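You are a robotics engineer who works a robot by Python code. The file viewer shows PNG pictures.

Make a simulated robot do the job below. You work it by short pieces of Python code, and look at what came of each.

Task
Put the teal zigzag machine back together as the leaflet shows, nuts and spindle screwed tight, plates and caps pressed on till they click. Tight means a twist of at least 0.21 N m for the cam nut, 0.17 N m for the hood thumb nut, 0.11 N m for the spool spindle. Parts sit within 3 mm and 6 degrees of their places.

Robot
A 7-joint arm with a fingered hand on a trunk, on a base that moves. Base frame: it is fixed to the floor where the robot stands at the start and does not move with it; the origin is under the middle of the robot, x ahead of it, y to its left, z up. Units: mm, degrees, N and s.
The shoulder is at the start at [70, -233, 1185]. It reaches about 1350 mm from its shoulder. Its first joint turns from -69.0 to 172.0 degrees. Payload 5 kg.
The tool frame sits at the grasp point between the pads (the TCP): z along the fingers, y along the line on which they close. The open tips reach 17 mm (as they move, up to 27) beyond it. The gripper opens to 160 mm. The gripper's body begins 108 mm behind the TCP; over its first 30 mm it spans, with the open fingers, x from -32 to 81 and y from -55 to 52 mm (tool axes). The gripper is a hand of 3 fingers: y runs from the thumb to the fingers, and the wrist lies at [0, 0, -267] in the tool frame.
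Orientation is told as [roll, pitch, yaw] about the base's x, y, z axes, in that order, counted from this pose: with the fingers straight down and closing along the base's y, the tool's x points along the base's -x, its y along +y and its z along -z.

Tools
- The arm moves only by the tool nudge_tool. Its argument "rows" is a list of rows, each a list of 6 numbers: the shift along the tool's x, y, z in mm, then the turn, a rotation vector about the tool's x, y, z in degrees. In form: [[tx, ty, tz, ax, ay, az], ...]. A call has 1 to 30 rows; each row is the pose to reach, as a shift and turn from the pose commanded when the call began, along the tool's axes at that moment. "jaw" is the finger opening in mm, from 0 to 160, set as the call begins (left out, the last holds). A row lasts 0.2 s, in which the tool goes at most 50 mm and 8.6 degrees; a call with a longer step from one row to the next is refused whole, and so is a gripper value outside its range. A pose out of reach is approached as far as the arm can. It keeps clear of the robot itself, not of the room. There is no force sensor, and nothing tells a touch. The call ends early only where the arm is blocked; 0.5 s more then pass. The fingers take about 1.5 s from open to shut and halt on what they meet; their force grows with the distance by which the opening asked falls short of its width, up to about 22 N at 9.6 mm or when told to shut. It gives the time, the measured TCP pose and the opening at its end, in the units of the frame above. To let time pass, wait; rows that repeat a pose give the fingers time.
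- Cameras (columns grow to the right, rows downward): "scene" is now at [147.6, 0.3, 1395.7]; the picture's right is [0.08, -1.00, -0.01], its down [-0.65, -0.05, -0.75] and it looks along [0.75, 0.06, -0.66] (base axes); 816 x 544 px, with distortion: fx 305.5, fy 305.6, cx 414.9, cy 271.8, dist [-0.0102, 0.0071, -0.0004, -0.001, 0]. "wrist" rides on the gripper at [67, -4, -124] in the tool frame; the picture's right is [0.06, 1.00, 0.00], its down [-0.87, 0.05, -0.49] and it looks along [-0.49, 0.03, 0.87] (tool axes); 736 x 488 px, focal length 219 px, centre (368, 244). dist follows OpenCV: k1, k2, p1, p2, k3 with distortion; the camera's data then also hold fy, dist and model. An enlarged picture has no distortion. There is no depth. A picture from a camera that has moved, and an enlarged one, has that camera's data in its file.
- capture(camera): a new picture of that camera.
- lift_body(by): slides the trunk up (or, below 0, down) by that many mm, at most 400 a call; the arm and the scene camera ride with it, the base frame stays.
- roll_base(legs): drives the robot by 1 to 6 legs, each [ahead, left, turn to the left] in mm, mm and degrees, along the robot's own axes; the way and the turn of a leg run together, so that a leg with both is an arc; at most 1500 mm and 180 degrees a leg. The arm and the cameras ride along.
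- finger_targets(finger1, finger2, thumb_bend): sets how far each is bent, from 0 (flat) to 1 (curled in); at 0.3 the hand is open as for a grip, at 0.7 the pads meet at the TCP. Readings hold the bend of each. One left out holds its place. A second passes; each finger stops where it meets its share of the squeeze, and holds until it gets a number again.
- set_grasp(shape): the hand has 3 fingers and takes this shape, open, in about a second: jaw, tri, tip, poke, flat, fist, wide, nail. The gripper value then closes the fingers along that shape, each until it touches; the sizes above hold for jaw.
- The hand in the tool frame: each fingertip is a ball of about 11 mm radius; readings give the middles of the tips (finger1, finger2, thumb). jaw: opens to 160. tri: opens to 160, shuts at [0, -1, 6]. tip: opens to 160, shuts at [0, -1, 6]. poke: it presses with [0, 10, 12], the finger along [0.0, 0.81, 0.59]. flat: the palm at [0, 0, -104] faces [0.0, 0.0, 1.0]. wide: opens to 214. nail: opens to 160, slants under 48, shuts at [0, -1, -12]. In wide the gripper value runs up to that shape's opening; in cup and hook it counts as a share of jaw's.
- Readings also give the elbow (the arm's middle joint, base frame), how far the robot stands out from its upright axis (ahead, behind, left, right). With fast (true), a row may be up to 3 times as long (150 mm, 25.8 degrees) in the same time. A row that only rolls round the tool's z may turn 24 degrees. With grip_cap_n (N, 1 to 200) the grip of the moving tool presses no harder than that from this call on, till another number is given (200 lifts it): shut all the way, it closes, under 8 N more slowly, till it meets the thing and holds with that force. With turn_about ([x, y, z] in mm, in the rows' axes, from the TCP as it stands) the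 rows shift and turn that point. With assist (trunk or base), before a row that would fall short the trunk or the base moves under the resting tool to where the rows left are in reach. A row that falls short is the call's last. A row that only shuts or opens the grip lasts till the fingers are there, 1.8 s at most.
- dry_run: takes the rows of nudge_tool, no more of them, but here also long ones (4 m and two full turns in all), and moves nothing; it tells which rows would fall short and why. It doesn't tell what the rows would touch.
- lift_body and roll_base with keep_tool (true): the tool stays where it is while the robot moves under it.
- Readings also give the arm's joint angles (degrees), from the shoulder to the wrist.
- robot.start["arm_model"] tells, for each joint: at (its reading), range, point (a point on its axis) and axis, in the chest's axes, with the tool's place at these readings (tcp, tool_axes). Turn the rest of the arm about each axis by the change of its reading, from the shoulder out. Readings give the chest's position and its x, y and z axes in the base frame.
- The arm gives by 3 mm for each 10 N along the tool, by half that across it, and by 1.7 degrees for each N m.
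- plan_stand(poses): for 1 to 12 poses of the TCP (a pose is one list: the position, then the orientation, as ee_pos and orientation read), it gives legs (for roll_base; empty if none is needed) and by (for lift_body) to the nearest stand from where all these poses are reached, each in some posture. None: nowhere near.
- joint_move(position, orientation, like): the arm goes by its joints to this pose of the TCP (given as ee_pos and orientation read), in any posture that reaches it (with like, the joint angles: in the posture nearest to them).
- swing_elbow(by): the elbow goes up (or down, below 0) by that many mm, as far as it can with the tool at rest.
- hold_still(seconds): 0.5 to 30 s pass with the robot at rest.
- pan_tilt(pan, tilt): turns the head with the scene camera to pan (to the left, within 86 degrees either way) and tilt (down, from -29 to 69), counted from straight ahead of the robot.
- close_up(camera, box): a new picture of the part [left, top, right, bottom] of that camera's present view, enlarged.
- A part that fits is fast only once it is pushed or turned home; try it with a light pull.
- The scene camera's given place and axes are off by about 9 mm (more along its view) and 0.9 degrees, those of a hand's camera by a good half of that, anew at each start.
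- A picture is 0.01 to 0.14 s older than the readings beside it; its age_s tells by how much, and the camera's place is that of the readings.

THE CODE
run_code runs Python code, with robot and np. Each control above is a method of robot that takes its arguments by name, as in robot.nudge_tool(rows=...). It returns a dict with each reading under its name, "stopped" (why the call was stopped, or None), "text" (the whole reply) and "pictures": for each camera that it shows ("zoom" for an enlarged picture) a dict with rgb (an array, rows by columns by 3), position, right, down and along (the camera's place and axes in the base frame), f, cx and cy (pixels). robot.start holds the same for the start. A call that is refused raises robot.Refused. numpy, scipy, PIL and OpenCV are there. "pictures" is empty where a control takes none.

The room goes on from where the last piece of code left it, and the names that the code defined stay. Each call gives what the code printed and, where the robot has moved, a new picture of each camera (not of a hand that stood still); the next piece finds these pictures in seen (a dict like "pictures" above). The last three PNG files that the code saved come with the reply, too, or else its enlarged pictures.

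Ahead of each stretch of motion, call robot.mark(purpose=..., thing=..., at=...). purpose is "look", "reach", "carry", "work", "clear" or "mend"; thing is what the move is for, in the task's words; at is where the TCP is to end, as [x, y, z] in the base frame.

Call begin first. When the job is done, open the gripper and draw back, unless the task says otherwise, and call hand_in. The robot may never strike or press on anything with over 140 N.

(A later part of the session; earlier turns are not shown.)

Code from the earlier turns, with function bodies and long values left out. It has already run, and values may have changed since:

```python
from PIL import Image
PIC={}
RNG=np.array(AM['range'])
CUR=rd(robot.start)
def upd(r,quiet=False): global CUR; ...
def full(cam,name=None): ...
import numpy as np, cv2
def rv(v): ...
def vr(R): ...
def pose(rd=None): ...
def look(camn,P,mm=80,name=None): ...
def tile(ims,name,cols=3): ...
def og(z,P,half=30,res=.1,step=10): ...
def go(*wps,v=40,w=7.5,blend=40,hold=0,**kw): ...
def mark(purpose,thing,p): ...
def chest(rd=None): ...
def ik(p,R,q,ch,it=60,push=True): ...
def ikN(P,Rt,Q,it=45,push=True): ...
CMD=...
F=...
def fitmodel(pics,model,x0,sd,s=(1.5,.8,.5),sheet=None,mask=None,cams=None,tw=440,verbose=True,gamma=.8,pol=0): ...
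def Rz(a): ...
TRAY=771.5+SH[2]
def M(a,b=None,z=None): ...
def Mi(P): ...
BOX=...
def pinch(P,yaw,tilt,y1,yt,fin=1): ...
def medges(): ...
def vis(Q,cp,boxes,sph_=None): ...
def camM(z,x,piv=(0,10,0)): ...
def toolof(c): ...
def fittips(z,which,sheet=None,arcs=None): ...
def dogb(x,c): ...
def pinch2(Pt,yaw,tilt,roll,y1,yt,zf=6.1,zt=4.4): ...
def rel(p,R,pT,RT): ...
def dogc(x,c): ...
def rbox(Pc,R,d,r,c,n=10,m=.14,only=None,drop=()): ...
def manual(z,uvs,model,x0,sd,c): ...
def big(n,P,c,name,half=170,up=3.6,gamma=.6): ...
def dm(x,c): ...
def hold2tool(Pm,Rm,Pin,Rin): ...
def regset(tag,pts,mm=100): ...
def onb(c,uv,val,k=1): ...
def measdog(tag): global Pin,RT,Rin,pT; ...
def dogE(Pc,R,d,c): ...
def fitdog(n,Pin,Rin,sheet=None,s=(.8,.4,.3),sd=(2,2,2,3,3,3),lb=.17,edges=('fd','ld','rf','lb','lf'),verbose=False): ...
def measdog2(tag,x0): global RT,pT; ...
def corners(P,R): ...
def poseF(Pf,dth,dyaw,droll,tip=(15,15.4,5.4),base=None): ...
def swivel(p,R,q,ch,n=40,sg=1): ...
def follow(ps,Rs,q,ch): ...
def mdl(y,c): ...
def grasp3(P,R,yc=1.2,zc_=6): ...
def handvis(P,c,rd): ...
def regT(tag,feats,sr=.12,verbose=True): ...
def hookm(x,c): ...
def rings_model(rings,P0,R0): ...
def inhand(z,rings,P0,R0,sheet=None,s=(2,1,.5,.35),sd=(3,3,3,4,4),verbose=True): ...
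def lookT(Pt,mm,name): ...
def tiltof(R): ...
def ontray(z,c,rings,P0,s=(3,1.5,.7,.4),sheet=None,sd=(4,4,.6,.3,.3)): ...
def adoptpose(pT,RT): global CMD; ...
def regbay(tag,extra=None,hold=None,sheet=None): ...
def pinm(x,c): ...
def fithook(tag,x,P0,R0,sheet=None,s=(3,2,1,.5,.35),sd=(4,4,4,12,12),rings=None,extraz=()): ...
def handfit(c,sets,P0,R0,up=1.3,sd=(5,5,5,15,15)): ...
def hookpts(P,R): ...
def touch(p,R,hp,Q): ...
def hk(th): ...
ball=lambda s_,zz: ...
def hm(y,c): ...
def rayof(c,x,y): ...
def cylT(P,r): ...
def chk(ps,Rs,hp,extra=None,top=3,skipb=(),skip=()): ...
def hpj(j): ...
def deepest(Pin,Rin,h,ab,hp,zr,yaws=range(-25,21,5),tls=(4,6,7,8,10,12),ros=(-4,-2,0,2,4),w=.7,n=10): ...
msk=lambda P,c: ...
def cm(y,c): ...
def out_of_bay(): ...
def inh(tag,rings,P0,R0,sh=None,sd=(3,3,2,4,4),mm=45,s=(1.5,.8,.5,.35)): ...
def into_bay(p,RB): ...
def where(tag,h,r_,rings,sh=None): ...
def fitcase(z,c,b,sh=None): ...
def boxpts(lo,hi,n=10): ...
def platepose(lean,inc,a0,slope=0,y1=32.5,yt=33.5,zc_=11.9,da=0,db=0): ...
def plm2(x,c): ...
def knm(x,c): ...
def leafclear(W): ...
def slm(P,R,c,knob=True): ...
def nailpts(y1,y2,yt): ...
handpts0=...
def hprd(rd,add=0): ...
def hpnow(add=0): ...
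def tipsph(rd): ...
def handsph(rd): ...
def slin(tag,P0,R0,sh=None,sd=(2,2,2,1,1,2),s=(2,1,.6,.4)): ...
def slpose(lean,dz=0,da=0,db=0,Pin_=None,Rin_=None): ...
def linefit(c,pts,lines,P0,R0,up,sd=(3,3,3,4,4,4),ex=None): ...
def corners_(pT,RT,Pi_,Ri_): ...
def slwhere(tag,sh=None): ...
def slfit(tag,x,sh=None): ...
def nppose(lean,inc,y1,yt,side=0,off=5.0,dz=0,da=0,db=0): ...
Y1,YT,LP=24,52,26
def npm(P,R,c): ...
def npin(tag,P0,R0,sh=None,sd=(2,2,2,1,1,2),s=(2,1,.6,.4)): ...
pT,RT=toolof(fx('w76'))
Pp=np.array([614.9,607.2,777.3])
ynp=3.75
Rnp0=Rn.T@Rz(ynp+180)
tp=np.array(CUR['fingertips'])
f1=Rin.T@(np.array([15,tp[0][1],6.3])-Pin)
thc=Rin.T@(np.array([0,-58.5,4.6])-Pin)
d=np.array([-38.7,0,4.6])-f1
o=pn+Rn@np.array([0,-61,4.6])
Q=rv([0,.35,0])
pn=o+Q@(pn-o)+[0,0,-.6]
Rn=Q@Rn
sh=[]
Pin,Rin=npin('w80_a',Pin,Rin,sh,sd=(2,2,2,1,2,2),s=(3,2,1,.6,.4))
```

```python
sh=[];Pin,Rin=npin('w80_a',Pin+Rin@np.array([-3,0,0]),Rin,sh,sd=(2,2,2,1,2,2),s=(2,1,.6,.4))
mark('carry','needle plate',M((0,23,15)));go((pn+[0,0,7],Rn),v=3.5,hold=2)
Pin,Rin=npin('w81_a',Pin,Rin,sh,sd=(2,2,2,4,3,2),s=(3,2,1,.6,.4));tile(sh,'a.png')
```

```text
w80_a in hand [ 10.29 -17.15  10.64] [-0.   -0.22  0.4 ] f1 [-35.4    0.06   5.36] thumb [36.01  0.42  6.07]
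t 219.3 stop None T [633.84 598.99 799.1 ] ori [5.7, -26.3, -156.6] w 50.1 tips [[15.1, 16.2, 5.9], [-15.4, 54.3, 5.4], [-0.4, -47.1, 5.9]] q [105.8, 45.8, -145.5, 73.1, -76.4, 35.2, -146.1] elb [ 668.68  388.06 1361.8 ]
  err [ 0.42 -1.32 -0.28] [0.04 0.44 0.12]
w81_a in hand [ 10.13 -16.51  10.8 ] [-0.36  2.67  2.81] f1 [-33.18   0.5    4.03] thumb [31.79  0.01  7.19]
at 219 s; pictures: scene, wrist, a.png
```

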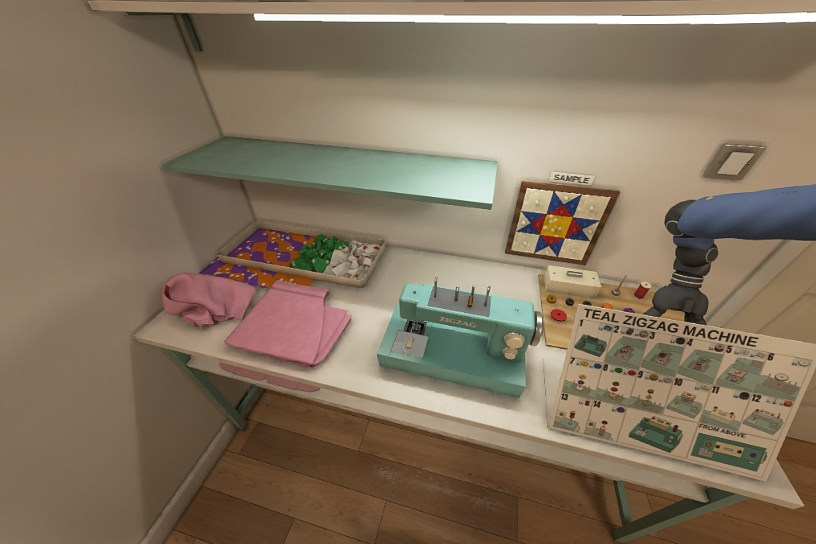

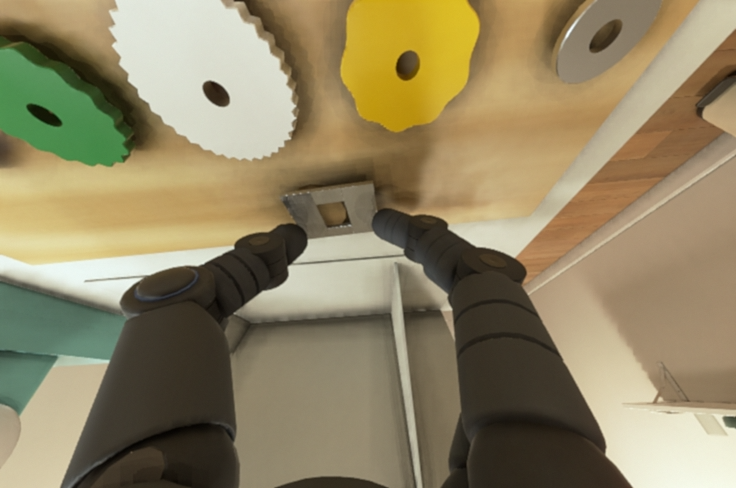

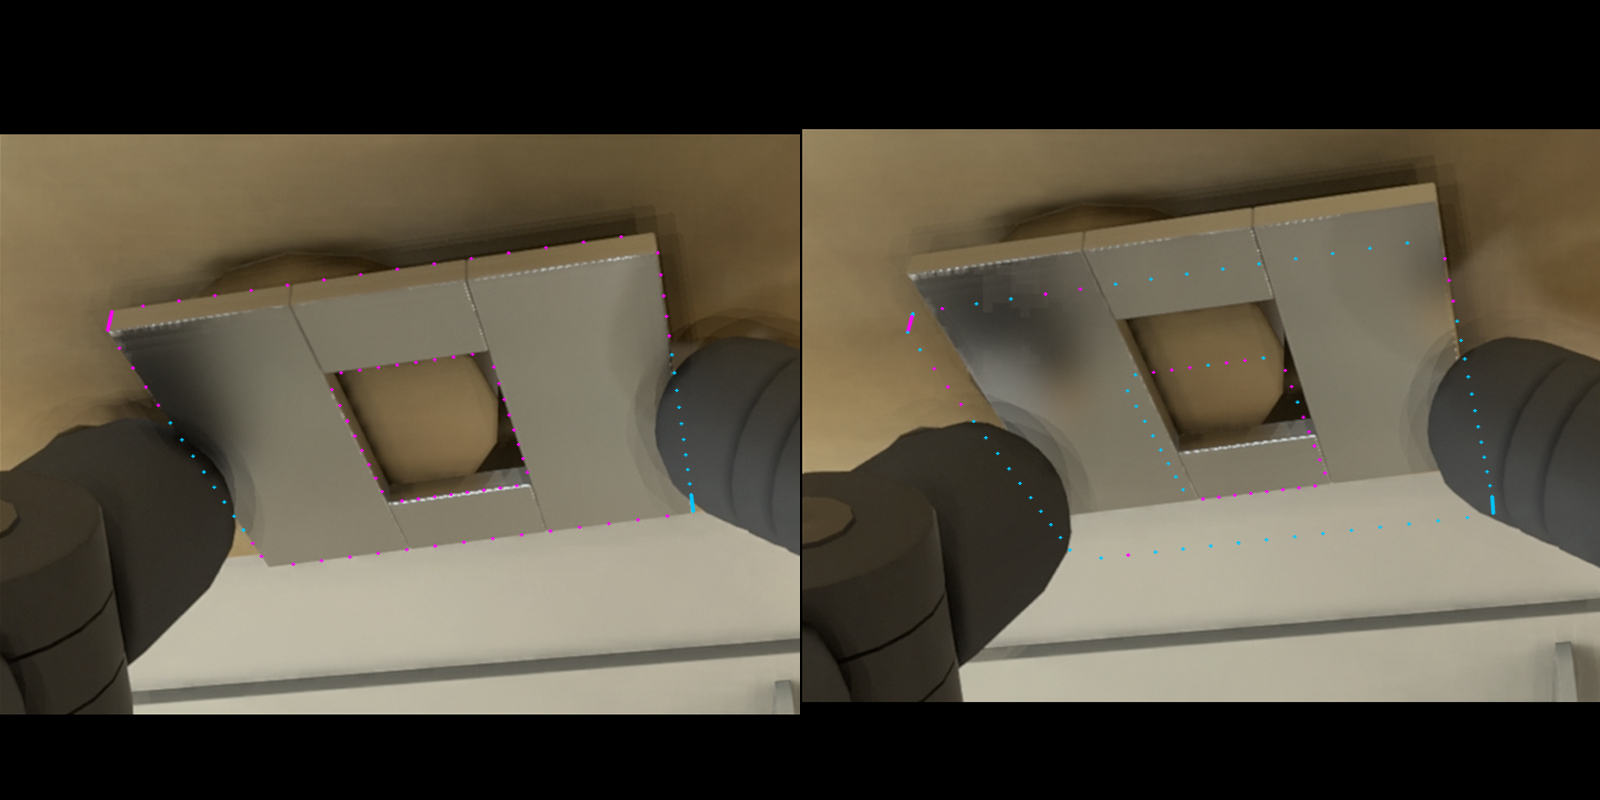

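```python
fx=regT('w81',[k for k in F if k!='bobbin']);pT,RT=toolof(fx('w81'));print(pT,CMD[0])
z=PIC['w81_a'];c=fx(z);S_=handsph(CUR);sh=[]
y=fitmodel([z],lambda y,c:npm(y[:3],Rz(y[3]),c),[619,607.2,777.3,4.5],[3,3,.5,3],s=(4,2,1,.6,.4),cams=[c],sheet=sh,mask=lambda P,c:vis(Mi(P),Mi(c['position']),{},S_),tw=600)
z=look('wrist',np.array([610,590,770.]),160,'w81_b');c=fx(z)
sh.append(og(dict(z,**{}),np.array([610,595,769.]),45,.15,10))
sh.append(og(PIC['w47'],np.array([610,595,768.6]),45,.15,10));sh.append(og(PIC['w1_a'],np.array([610,595,768.6]),45,.15,10));sh.append(og(PIC['w1_a'],np.array([610,595,761]),45,.15,10))
tile(sh,'a.png',3)
ch=chest()
for lean in(27,35,42):
    p,R=pinch(np.array([608,603,781.]),94,lean,14,60.5)
    Q,e,m,ps_=ikN((ch[1].T@(p-ch[0]))[None],(ch[1].T@R)[None],np.array([CUR['joint angles']]),it=80);W=ps_[0]@ch[1].T+ch[0];print(lean,np.round(Q[0]),e.round(1),m.round(),np.round(W[[3,5]]).tolist(),round(leafclear(W)))
```

```text
regT [ 1.21  2.1  -0.37  0.03 -0.13 -0.01] [('green', 0.3), ('gear', 0.4), ('yellow', 0.1), ('washer', 0.2)]
[633.96 600.19 800.33] [633.42 600.31 799.38]
fit [618.33 607.01 777.41   4.24] inl ['79/86']
27 [  93.   74. -115.   88.  -60.   27.  -57.] [0.] [24.] [[847.0, 206.0, 1277.0], [722.0, 597.0, 1029.0]] 66
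35 [  90.   75. -113.   84.  -58.   36.  -60.] [0.] [26.] [[850.0, 201.0, 1267.0], [755.0, 599.0, 1011.0]] 55
42 [  87.   75. -112.   81.  -55.   44.  -62.] [0.] [29.] [[849.0, 201.0, 1258.0], [782.0, 601.0, 991.0]] 55
at 219 s; pictures: a.png
```

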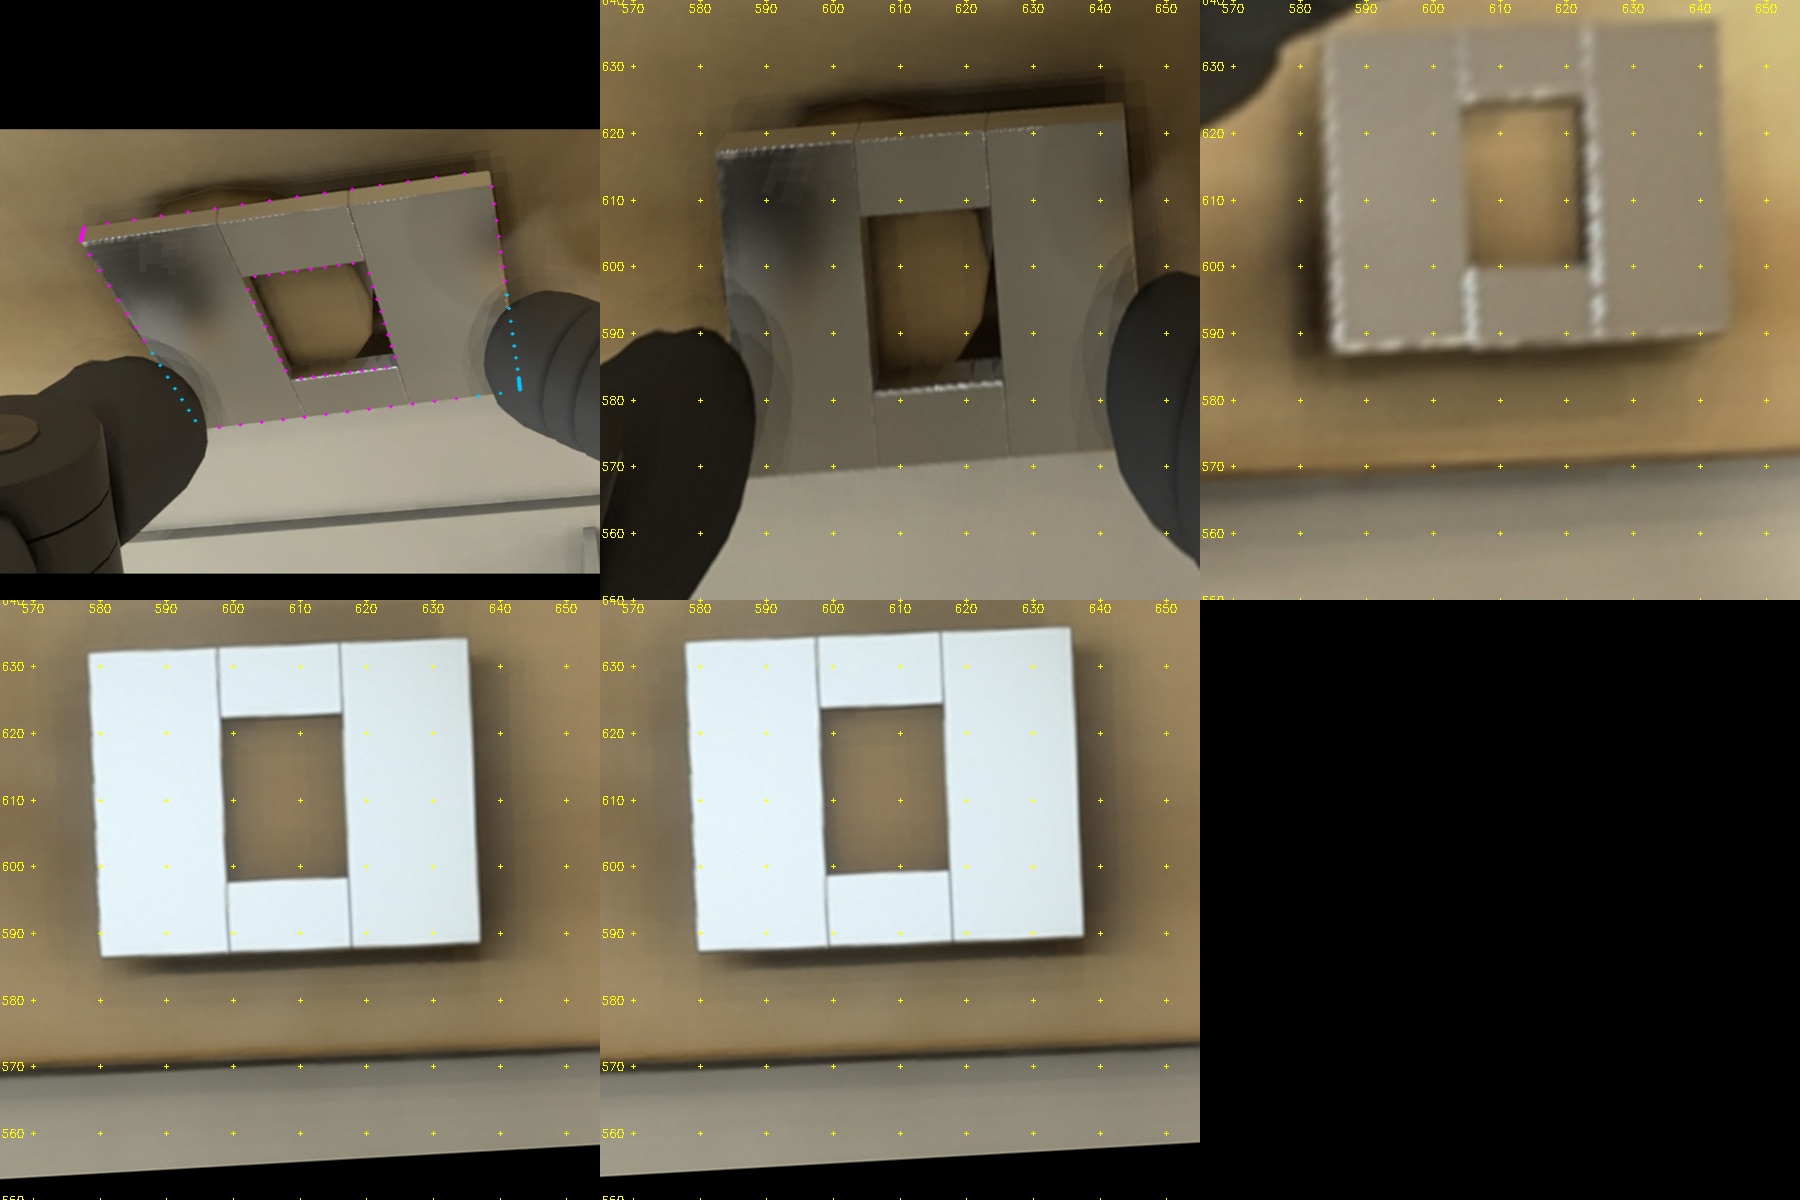

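```python
z=full('wrist','w82'); zs=full('scene','s82')
from PIL import Image
Image.fromarray(z['rgb']).resize((1472,976),Image.LANCZOS).save('a.png')
Image.fromarray(zs['rgb']).resize((1632,1088),Image.LANCZOS).save('b.png')
print(BOX)
```

```text
{'head': ([-34.7, -13, 65], [31, 55, 134], 6), 'arm': ([9, -23.2, 86], [290, 65.5, 134], 5), 'foot': ([-8.1, 11.3, 16.8], [8.1, 40, 18.8], 0), 'ped': ([-11.5, 8.9, -31], [11.5, 37.9, -9.3], 0), 'bedL': ([-75, -86.6, -40], [-42.45, 100, 0], 0), 'bedR': ([42.45, -86.6, -40], [300, 100, 0], 0), 'bedF': ([-45, -86.6, -40], [45, -71.4, 0], 0), 'bedB': ([-45, 46.6, -40], [45, 100, 0], 0), 'stL': ([-45, 0, -40], [-28.5, 50, 0], 0), 'stR': ([28.5, 0, -40], [45, 50, 0], 0), 'lL': ([-43, -72, -40], [-38.8, 0, -3.2], 0), 'lR': ([38.8, -72, -40], [43, 0, -3.2], 0), 'lF': ([-43, -72, -40], [43, -68, -3.2], 0), 'nL': ([-29, 0, -40], [-22.1, 47, -3.05], 0), 'nR': ([22.1, 0, -40], [29, 47, -3.05], 0), 'nB': ([-29, 43, -40], [29, 47, -3.2], 0), 'floor': ([-45, -72, -40], [45, 47, -30.4], 0), 'dog': ([-8, 12.4, -12], [8, 34.4, 0.3], 0), 'hook': ('cyl', (0, -34.8), 20.6, -13.7), 'case': ('cyl', (0, -34.05), 16.8, -9.5), 'bob': ('cyl', (-0.2, -33.8), 10.1, -7.8), 'bars': ([-3, 20, 17], [3, 43, 65], 0), 'clamp': ([0, 20, 38], [13, 26, 46], 0), 'slide': ([-42.2, -70.8, -3], [42.2, -0.6, 0], 0), 'knob': ([-7, -51.7, 0], [7, -19.7, 8], 0)}
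at 219 s; pictures: a.png, b.png
```

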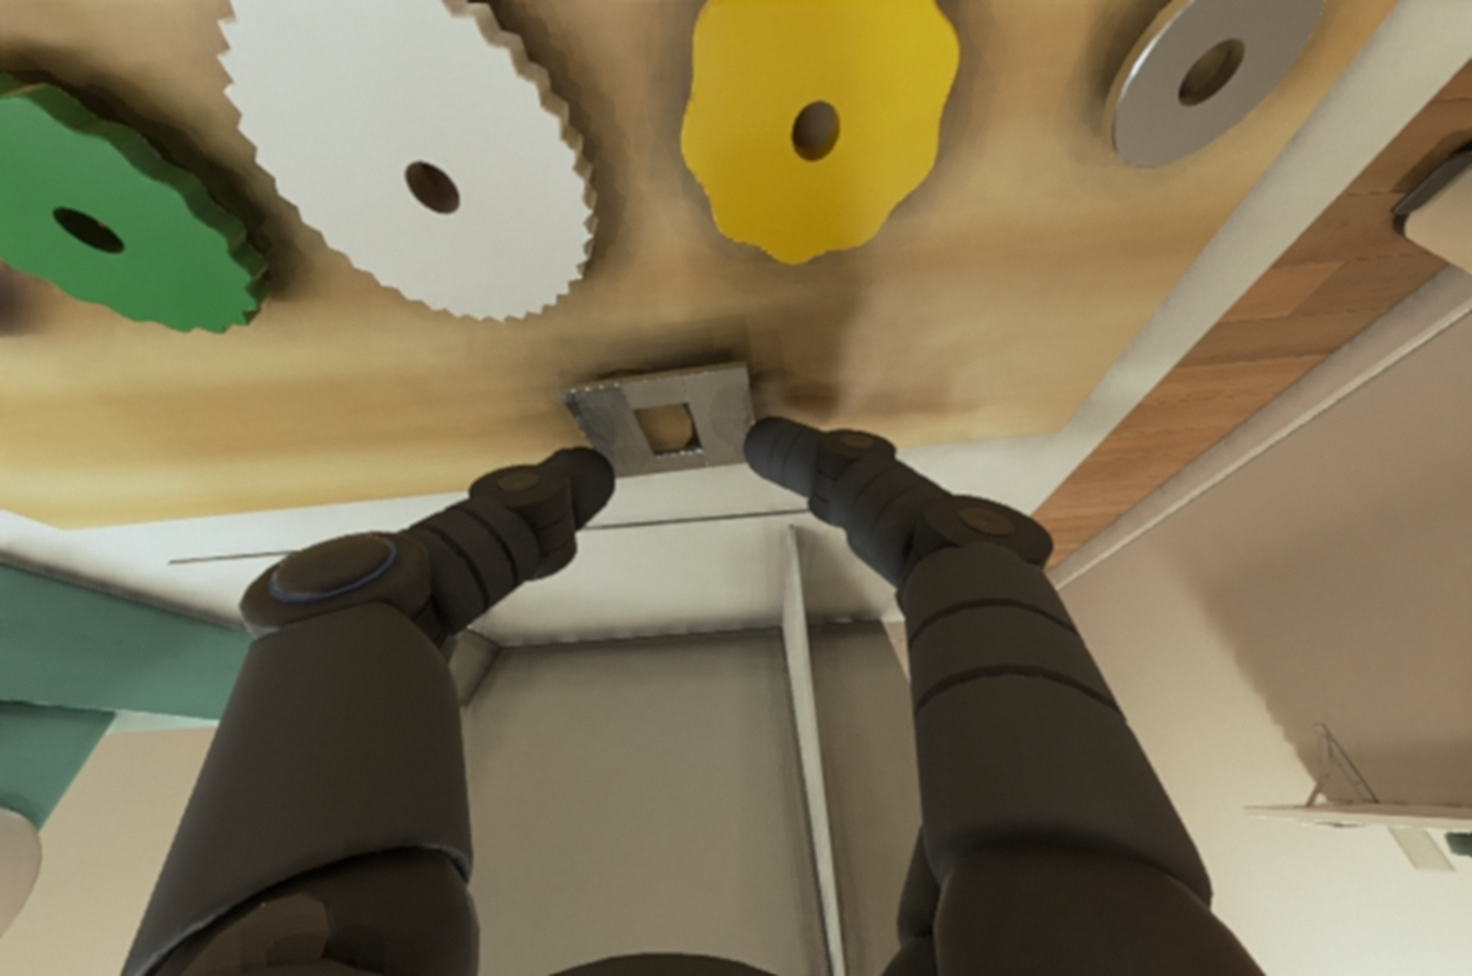

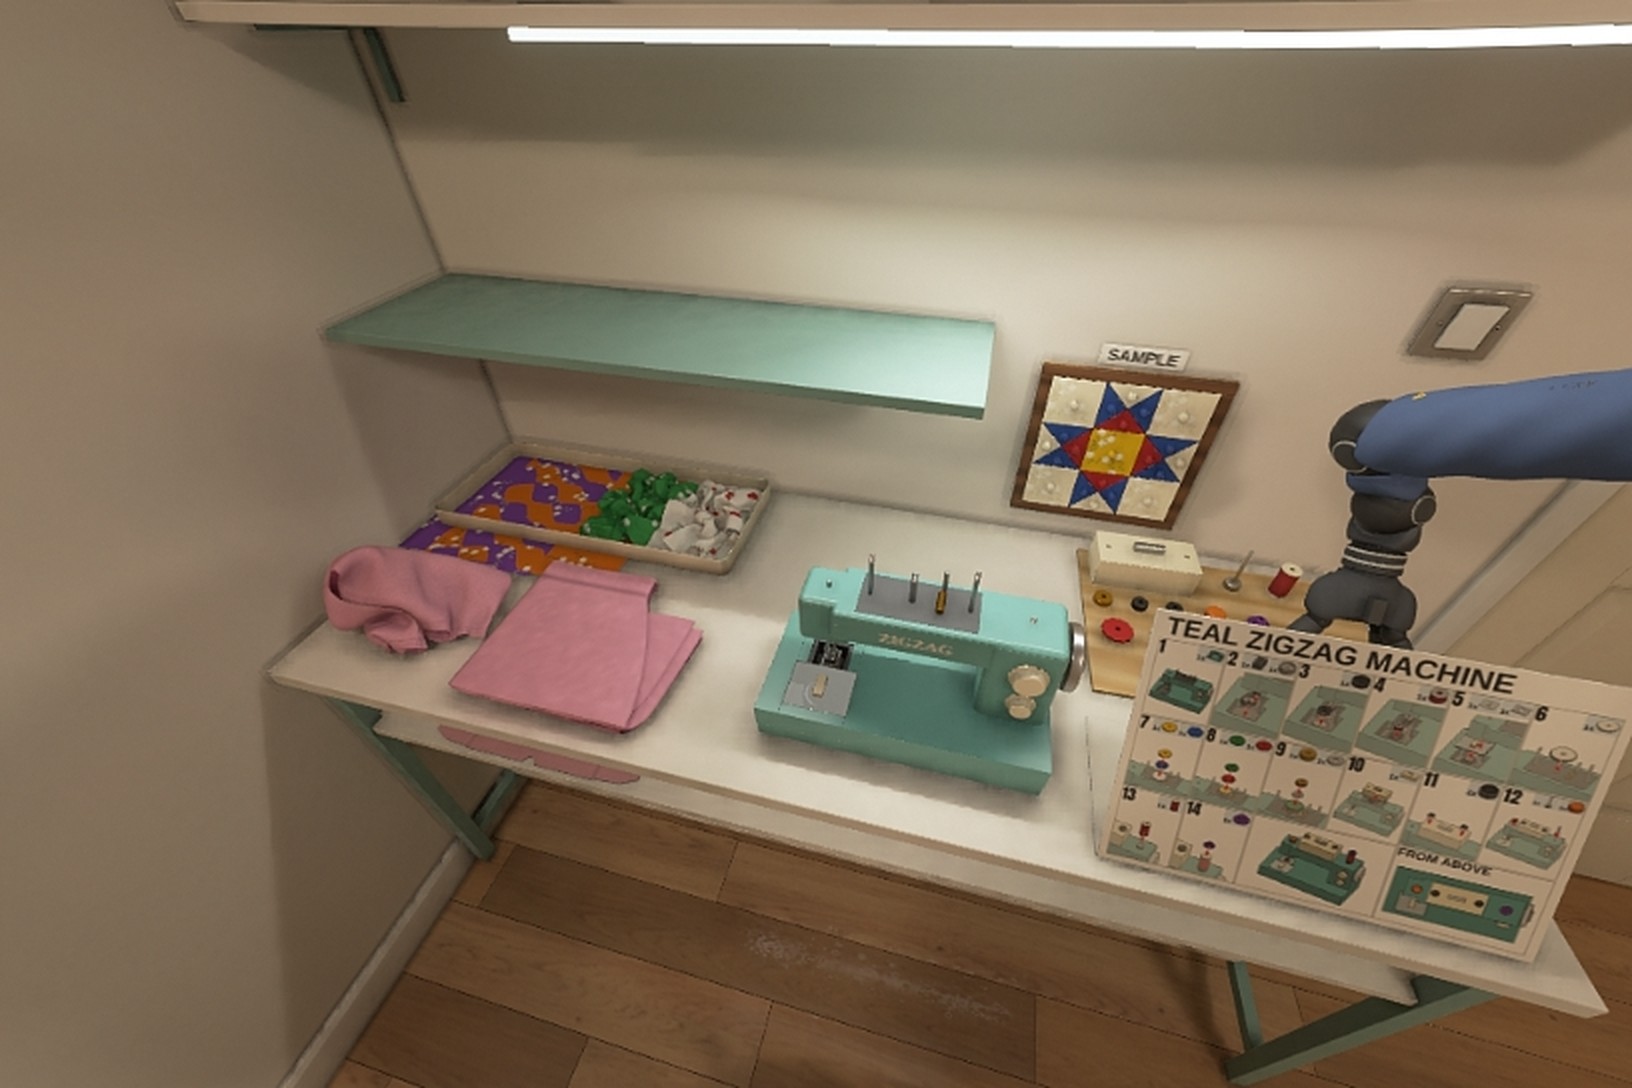

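```python
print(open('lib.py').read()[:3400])
print({k:CUR[k] for k in CUR if k not in('pictures','text')})
print(pT,vr(RT@CMD[1].T),CMD[0],pose()[0])
```

```text
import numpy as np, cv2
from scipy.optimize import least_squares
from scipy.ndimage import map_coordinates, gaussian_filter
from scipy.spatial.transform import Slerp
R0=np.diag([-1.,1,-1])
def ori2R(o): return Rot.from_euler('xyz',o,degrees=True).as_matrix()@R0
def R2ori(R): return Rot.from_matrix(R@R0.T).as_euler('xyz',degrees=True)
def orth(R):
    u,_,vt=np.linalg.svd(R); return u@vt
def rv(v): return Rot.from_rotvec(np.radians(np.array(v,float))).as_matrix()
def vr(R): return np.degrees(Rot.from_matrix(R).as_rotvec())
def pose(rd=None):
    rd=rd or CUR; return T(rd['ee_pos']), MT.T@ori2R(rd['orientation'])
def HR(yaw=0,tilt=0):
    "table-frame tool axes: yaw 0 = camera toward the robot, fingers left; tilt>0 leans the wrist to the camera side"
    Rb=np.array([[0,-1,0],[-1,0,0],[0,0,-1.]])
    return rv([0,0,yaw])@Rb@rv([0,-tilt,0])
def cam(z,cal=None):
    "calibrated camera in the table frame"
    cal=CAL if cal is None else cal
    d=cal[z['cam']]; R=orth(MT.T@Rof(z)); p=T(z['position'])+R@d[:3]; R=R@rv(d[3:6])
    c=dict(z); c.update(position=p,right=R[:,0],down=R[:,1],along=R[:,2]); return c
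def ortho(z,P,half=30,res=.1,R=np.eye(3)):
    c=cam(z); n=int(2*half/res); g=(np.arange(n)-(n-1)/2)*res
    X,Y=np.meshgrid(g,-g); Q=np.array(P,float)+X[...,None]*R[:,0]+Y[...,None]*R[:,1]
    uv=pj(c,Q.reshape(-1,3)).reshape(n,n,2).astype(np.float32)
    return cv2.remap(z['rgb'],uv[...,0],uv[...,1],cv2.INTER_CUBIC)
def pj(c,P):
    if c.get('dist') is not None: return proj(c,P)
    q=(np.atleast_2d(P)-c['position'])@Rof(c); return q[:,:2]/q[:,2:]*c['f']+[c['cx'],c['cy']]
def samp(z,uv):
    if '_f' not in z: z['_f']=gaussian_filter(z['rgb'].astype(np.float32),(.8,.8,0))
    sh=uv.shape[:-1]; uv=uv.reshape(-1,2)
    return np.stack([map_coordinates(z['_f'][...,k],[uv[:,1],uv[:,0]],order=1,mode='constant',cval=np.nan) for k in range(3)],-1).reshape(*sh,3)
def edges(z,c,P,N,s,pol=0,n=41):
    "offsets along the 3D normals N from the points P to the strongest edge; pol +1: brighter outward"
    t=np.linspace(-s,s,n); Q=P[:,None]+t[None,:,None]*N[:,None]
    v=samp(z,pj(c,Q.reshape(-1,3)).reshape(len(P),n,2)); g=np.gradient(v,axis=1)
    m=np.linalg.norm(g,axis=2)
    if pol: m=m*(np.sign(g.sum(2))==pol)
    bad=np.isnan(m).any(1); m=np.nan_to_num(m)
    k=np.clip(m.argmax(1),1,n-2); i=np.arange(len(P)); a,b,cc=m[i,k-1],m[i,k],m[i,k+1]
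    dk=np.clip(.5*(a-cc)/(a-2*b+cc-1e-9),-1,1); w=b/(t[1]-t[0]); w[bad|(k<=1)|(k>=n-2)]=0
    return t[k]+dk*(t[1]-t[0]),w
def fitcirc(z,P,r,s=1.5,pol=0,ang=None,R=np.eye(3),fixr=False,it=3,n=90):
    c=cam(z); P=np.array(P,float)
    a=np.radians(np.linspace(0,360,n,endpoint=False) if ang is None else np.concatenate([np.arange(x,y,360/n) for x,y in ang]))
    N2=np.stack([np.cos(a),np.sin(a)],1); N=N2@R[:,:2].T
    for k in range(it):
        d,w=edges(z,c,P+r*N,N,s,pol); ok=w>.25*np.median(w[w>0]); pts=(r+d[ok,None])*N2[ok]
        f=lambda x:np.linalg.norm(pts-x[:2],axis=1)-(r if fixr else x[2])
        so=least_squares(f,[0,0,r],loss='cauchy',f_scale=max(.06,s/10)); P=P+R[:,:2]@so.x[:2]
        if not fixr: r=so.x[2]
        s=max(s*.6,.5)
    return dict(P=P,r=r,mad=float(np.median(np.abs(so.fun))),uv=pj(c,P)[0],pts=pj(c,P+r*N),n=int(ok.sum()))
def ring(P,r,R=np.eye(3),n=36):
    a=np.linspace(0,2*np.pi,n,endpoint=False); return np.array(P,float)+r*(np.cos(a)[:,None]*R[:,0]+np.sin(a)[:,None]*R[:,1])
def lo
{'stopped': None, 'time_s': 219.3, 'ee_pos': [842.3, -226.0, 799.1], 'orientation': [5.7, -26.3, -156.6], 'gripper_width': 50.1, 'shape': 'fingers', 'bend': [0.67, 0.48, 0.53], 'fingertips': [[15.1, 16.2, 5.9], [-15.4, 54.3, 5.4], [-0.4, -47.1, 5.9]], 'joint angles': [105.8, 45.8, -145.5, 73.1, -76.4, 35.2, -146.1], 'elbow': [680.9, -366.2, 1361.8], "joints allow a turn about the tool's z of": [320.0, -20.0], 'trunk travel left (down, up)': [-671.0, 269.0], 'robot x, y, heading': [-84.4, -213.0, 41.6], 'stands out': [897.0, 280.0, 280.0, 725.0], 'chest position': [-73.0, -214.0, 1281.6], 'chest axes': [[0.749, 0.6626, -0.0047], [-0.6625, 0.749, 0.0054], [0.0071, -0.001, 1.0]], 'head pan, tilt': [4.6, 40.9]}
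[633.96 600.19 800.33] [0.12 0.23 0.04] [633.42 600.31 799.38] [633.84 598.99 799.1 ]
at 219 s; pictures: none, as the robot has not moved
```

```python
ch=chest(); q=np.array(CUR['joint angles'])
def arm(ps,Rs,q=None,ch=None):
    q=np.array(CUR['joint angles']) if q is None else q; ch=ch or chest(); o=[]
    for p,R in zip(ps,Rs):
        q,e,m,P=ik(p,R,q,ch,it=10,push=False); o.append((q.copy(),e,m,P))
    return o
for yend,le in((114,40),(104,40),(124,40)):
    ps=[];Rs=[]
    for t in np.linspace(0,1,11):
        p,R=pinch(np.array([618.3,607,782.4])*(1-t)+t*np.array([607,600,782.4]),184.2+(yend-184.2)*t,27+(le-27)*t,15.3,60);ps.append(p);Rs.append(R)
    o=arm(ps,Rs)
    print(yend,le)
    for i in(0,3,6,8,10):
        qq,e,m,P=o[i];print('  ',qq.round(0),round(e,1),round(m,0),'elbow',P[3].round(0),'wrist',P[5].round(0),'leaf',round(leafclear(P),0))
    print(chk(ps,Rs,handpts0(15.3,54,60),skipb=('tray',)))
print(RNG)
```

```text
114 40
   [ 104.   45. -146.   71.  -76.   35. -147.] 0.0 1.0 elbow [ 661.  398. 1353.] wrist [ 623.  721. 1030.] leaf 173.0
   [ 101.   47. -142.   65.  -80.   44. -135.] 0.0 4.0 elbow [ 676.  392. 1328.] wrist [ 665.  725. 1022.] leaf 162.0
   [  98.   52. -136.   64.  -80.   50. -120.] 0.0 4.0 elbow [ 713.  365. 1305.] wrist [ 712.  710. 1013.] leaf 137.0
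   [  96.   58. -129.   66.  -77.   51. -106.] 0.0 7.0 elbow [ 752.  331. 1290.] wrist [ 741.  687. 1006.] leaf 112.0
   [  92.   65. -121.   71.  -71.   49.  -89.] 0.0 13.0 elbow [ 796.  281. 1273.] wrist [764. 655. 999.] leaf 82.0
[(66.1, 'f2d', 'leaf1', 11), (66.6, 'f2p', 'leaf2', 11), (93.2, 'cam', 'spool', 1)]
104 40
   [ 104.   45. -146.   71.  -76.   35. -147.] 0.0 1.0 elbow [ 661.  398. 1353.] wrist [ 623.  721. 1030.] leaf 173.0
   [ 101.   48. -141.   66.  -79.   44. -133.] 0.0 5.0 elbow [ 683.  387. 1326.] wrist [ 672.  723. 1022.] leaf 159.0
   [  98.   55. -133.   66.  -78.   49. -113.] 0.0 6.0 elbow [ 733.  348. 1302.] wrist [ 722.  699. 1013.] leaf 127.0
   [  95.   62. -124.   70.  -73.   48.  -95.] 0.0 11.0 elbow [ 781.  300. 1284.] wrist [ 751.  668. 1006.] leaf 96.0
   [  90.   70. -115.   77.  -64.   46.  -75.] 0.0 20.0 elbow [ 827.  239. 1266.] wrist [772. 627. 999.] leaf 67.0
[(61.3, 'f2p', 'leaf2', 11), (64.2, 'f2d', 'leaf1', 11), (93.2, 'cam', 'spool', 1)]
124 40
   [ 104.   45. -146.   71.  -76.   35. -147.] 0.0 1.0 elbow [ 661.  398. 1353.] wrist [ 623.  721. 1030.] leaf 173.0
   [ 101.   46. -143.   65.  -80.   44. -138.] 0.0 4.0 elbow [ 669.  396. 1330.] wrist [ 659.  728. 1022.] leaf 165.0
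   [  98.   49. -139.   62.  -81.   50. -126.] 0.0 3.0 elbow [ 693.  381. 1309.] wrist [ 700.  720. 1013.] leaf 146.0
   [  96.   53. -134.   63.  -80.   53. -116.] 0.0 4.0 elbow [ 721.  359. 1296.] wrist [ 727.  705. 1006.] leaf 127.0
   [  94.   59. -127.   65.  -77.   53. -104.] 0.0 7.0 elbow [ 759.  324. 1281.] wrist [752. 682. 999.] leaf 102.0
[(68.4, 'f2tip', 'leaf1', 11), (72.3, 'f2p', 'leaf2', 11), (93.2, 'cam', 'spool', 1)]
[[ -66.  170.]
 [ -23.  147.]
 [-147.  147.]
 [   2.  144.]
 [ -84.   84.]
 [-115.  115.]
 [-172.  172.]]
at 219 s; pictures: none, as the robot has not moved
```

```python
adoptpose(pT,RT)
Pnp=np.array([618.3,607,777.4])
# thumb static 0.8 mm off the left end, finger1 open by 6 mm
pA,RA=pinch(Pnp+[0,0,5.3],184.2,28,15.0,60)
tp=np.array([[15,15,6.3],[0,-60,4.5],[-15,54,5.9]])
print([ (Rz(4.2).T@(pA+RA@t-Pnp)).round(1) for t in tp], pA-CMD[0], vr(RA@CMD[1].T))
```

```text
[array([37.8,  0. ,  5.3]), array([-38.8,  -0. ,   5.3]), array([ 70.1, -32.2,  23.8])] [ 4.8   0.66 -6.92] [-1.12 -1.09  0.47]
at 219 s; pictures: none, as the robot has not moved
```

```python
pA=pA+Rz(4.2)@[-.8,0,0]
mark('mend','needle plate',pA)
r=robot.finger_targets(finger1=.645,thumb_bend=.466); upd(r); print(CUR['fingertips'],CUR['bend'])
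go((pA,RA),v=5,w=2)
print(CUR['fingertips'],CUR['bend'])
def nptray(tag,P0,yaw,sh=None,feats=('green','gear','yellow','washer')):
    fx=regT(tag,feats); z=look('wrist',P0,110,tag+'_np'); c=fx(z)
    S=handsph(z['rd'])
    y=fitmodel([z],lambda y,c:npm(P0+y[:3],Rz(yaw+y[5])@rv([y[3],y[4],0]),c),np.zeros(6),[3,3,.3,.3,.3,4],s=(3,1.5,.8,.5),cams=[c],sheet=sh,mask=lambda P,c:handvis(P,c,z['rd']),tw=800)
    P=P0+y[:3];Y=yaw+y[5];pT,RT=toolof(c);tp=np.array(CUR['fingertips']);tp[0,0]=15;tp[1,0]=-15;tp[2,0]=0
    print('plate',P,Y,'tips',[(Rz(Y).T@(pT+RT@t-P)).round(1) for t in tp],'tcp err',pT-CMD[0],vr(RT@CMD[1].T));return P,Y,pT,RT
sh=[];Pnp,Ynp,pT,RT=nptray('w83',Pnp,4.2,sh);tile(sh,'a.png')
```

```text
t 220.3 stop None T [633.9  599.07 799.  ] ori [5.7, -26.3, -156.7] w 68.2 tips [[15.3, 21.5, 6.1], [-15.4, 54.3, 5.4], [0.6, -60.3, 5.3]] q [105.8, 45.8, -145.5, 73.1, -76.4, 35.2, -146.1] elb [ 668.68  388.06 1361.8 ]
[[15.3, 21.5, 6.1], [-15.4, 54.3, 5.4], [0.6, -60.3, 5.3]] [0.64, 0.48, 0.47]
t 221.2 stop None T [637.7  599.91 792.9 ] ori [6.8, -27.2, -156.7] w 68.2 tips [[14.7, 22.2, 6.7], [-15.4, 54.3, 5.4], [0.6, -60.3, 5.3]] q [104.7, 44.6, -146.1, 71.6, -76.9, 35.8, -147.2] elb [ 656.73  397.64 1354.5 ]
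  err [-0.27 -0.88 -0.51] [ 0.    0.45 -0.  ]
[[14.7, 22.2, 6.7], [-15.4, 54.3, 5.4], [0.6, -60.3, 5.3]] [0.64, 0.48, 0.47]
regT [ 0.33  2.15  0.32  0.03 -0.17  0.01] [('gear', 0.6), ('yellow', 1.0), ('washer', 0.6)]
fit [-0.09 -0.13  0.13  0.01  0.09  0.13] inl ['104/116']
plate [618.21 606.87 777.53] 4.325300693322467 tips [array([43.7, -1.8,  5.8]), array([ 69.3, -32.5,  24.2]), array([-40.1,  -0.5,   4.9])] tcp err [-0.3  -0.45  0.29] [-0.04  0.27 -0.05]
at 221 s; pictures: scene, wrist, a.png
```

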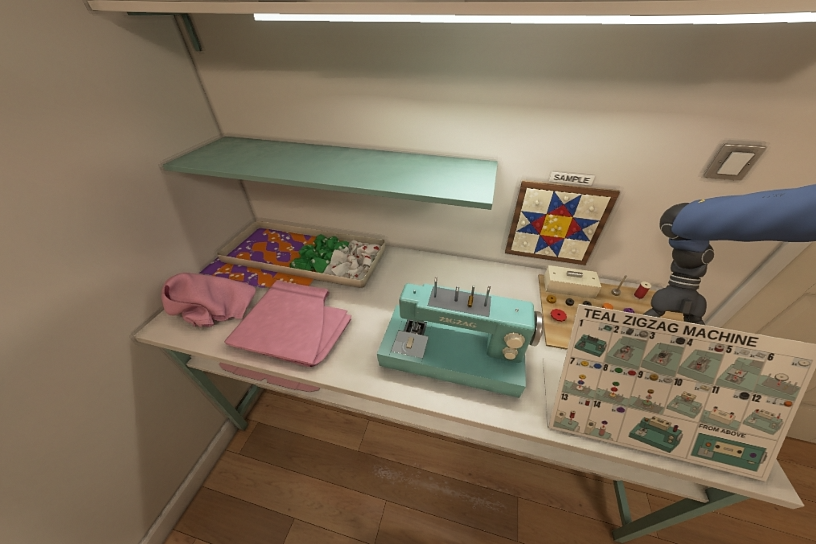

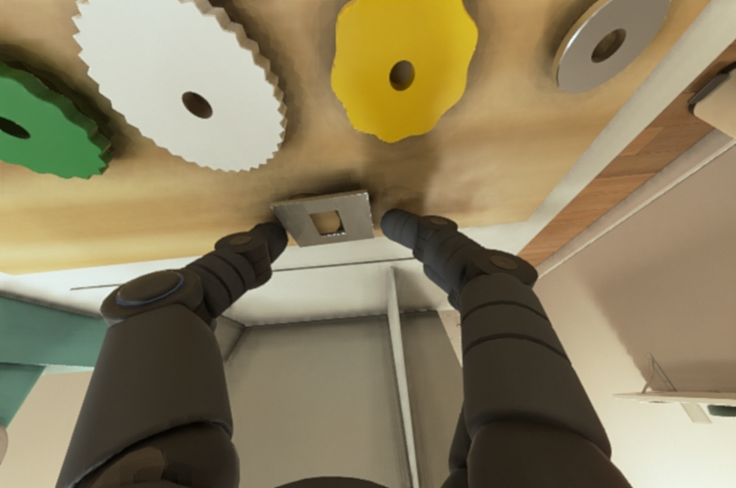

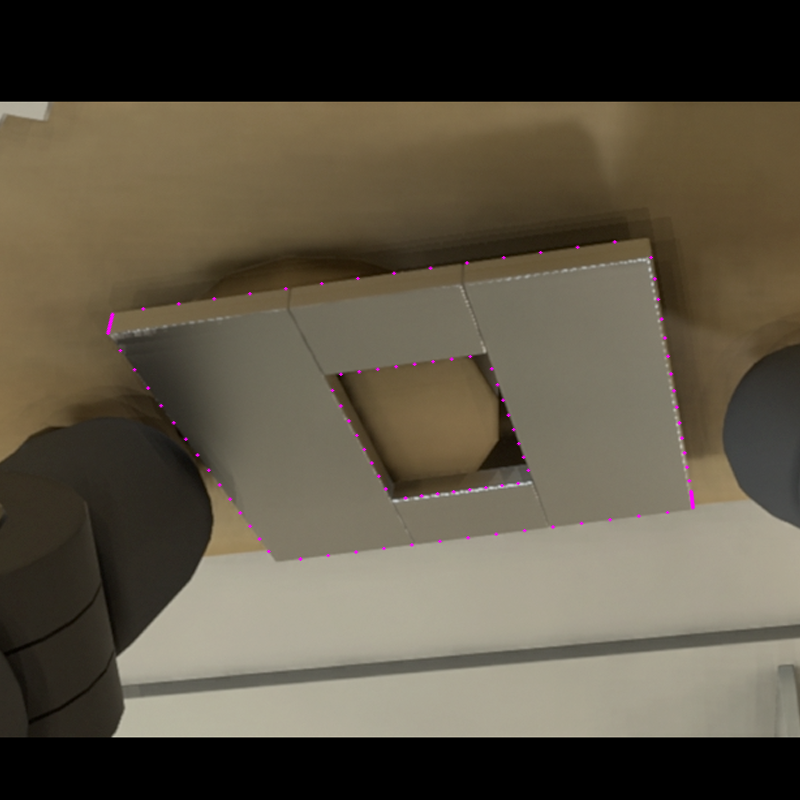

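```python
r=robot.finger_targets(finger1=.74); upd(r); print(CUR['fingertips'],CUR['bend'])
sh=[];Pnp,Ynp,pT,RT=nptray('w84',Pnp,Ynp,sh);tile(sh,'a.png')
```

```text
t 222.5 stop None T [637.39 599.98 792.7 ] ori [6.7, -27.3, -156.5] w 58.0 tips [[14.7, 11.1, 2.7], [-15.4, 54.3, 5.4], [-0.3, -60.8, 5.1]] q [104.6, 44.6, -146.1, 71.5, -76.8, 35.9, -147.3] elb [ 656.73  397.64 1354.5 ]
[[14.7, 11.1, 2.7], [-15.4, 54.3, 5.4], [-0.3, -60.8, 5.1]] [0.71, 0.48, 0.46]
regT [ 0.92  2.15 -0.07  0.03 -0.09  0.06] [('gear', 0.3), ('yellow', 0.6), ('washer', 0.3)]
fit [-0.89 -1.1  -0.35  0.75  0.91  1.31] inl ['42/73']
plate [617.32 605.77 777.18] 5.636452786107727 tips [array([34.2,  2.3,  8.6]), array([ 69.9, -32.9,  24.6]), array([-39.3,   1.7,   5.7])] tcp err [ 0.04 -0.32  0.45] [-0.01  0.34 -0.04]
at 223 s; pictures: scene, wrist, a.png
```

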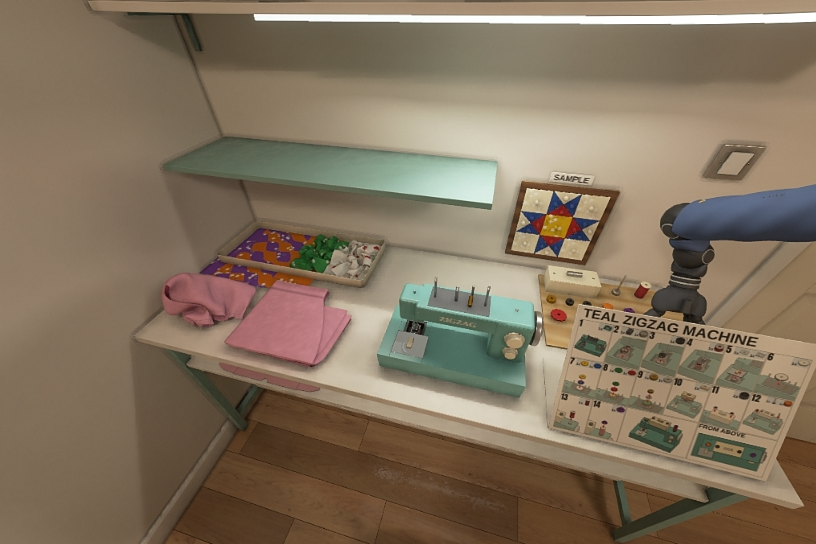

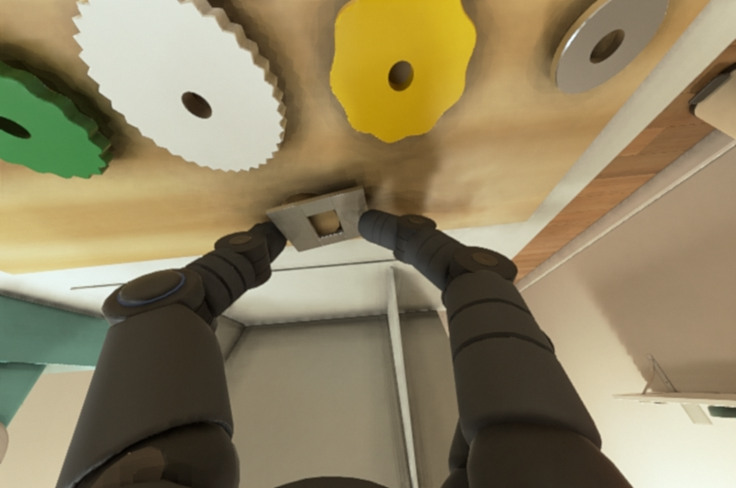

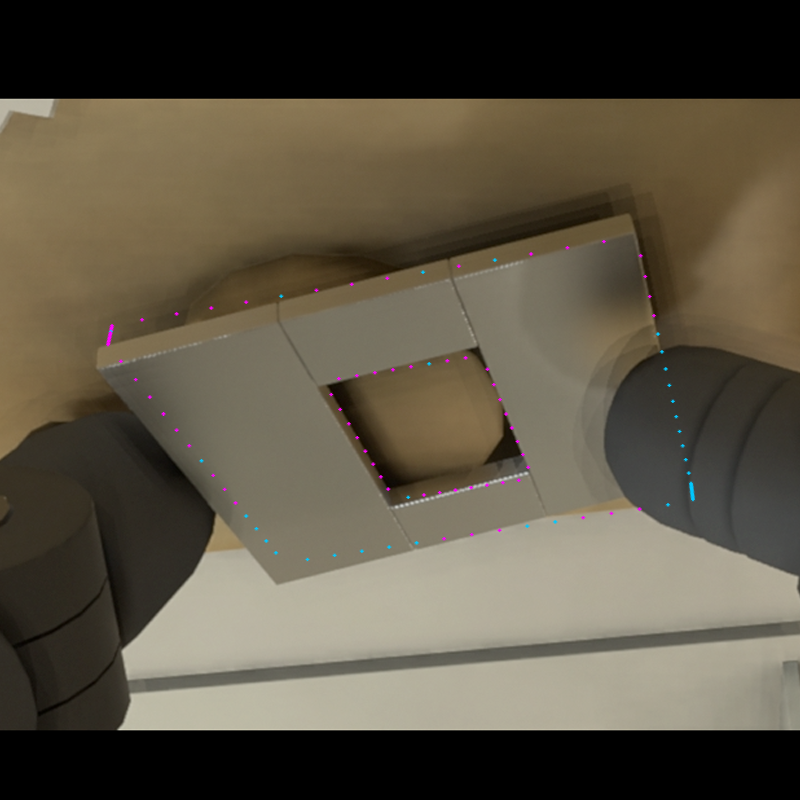

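```python
def npfit(c,z,P0,R0,sh=None,sd=(3,3,3,6,8,5),s=(4,2.5,1.5,.8,.5)):
    y=fitmodel([z],lambda y,c:npm(P0+y[:3],R0@rv(y[3:]),c),np.zeros(6),sd,s=s,cams=[c],sheet=sh,mask=lambda P,c:handvis(P,c,z['rd']),tw=800)
    P=P0+y[:3];R=R0@rv(y[3:]);pT,RT=toolof(c);tp=np.array(CUR['fingertips']);tp[0,0]=15;tp[1,0]=-15;tp[2,0]=0
    print('plate',P,vr(R),'tips',[(R.T@(pT+RT@t-P)).round(1) for t in tp],'tipz',[round((pT+RT@t)[2]-TRAY,1) for t in tp]);return P,R,pT,RT
fx=regT('w84',('green','gear','yellow','washer'));z=PIC['w84_np'];sh=[]
P_,R_,pT,RT=npfit(fx(z),z,np.array([617,607,778.5]),Rz(4.3)@rv([0,8,0]),sh);tile(sh,'a.png')
```

```text
regT [ 0.92  2.15 -0.07  0.03 -0.09  0.06] [('gear', 0.3), ('yellow', 0.6), ('washer', 0.3)]
fit [ 0.25  0.11 -0.28  0.83  0.01  0.9 ] inl ['94/102']
plate [617.25 607.11 778.22] [0.59 8.04 5.14] tips [array([32.7,  1.4, 12.2]), array([ 66.1, -33.2,  33.6]), array([-39.6,   0. ,  -0.9])] tipz [np.float64(17.2), np.float64(33.2), np.float64(14.3)]
at 223 s; pictures: a.png
```

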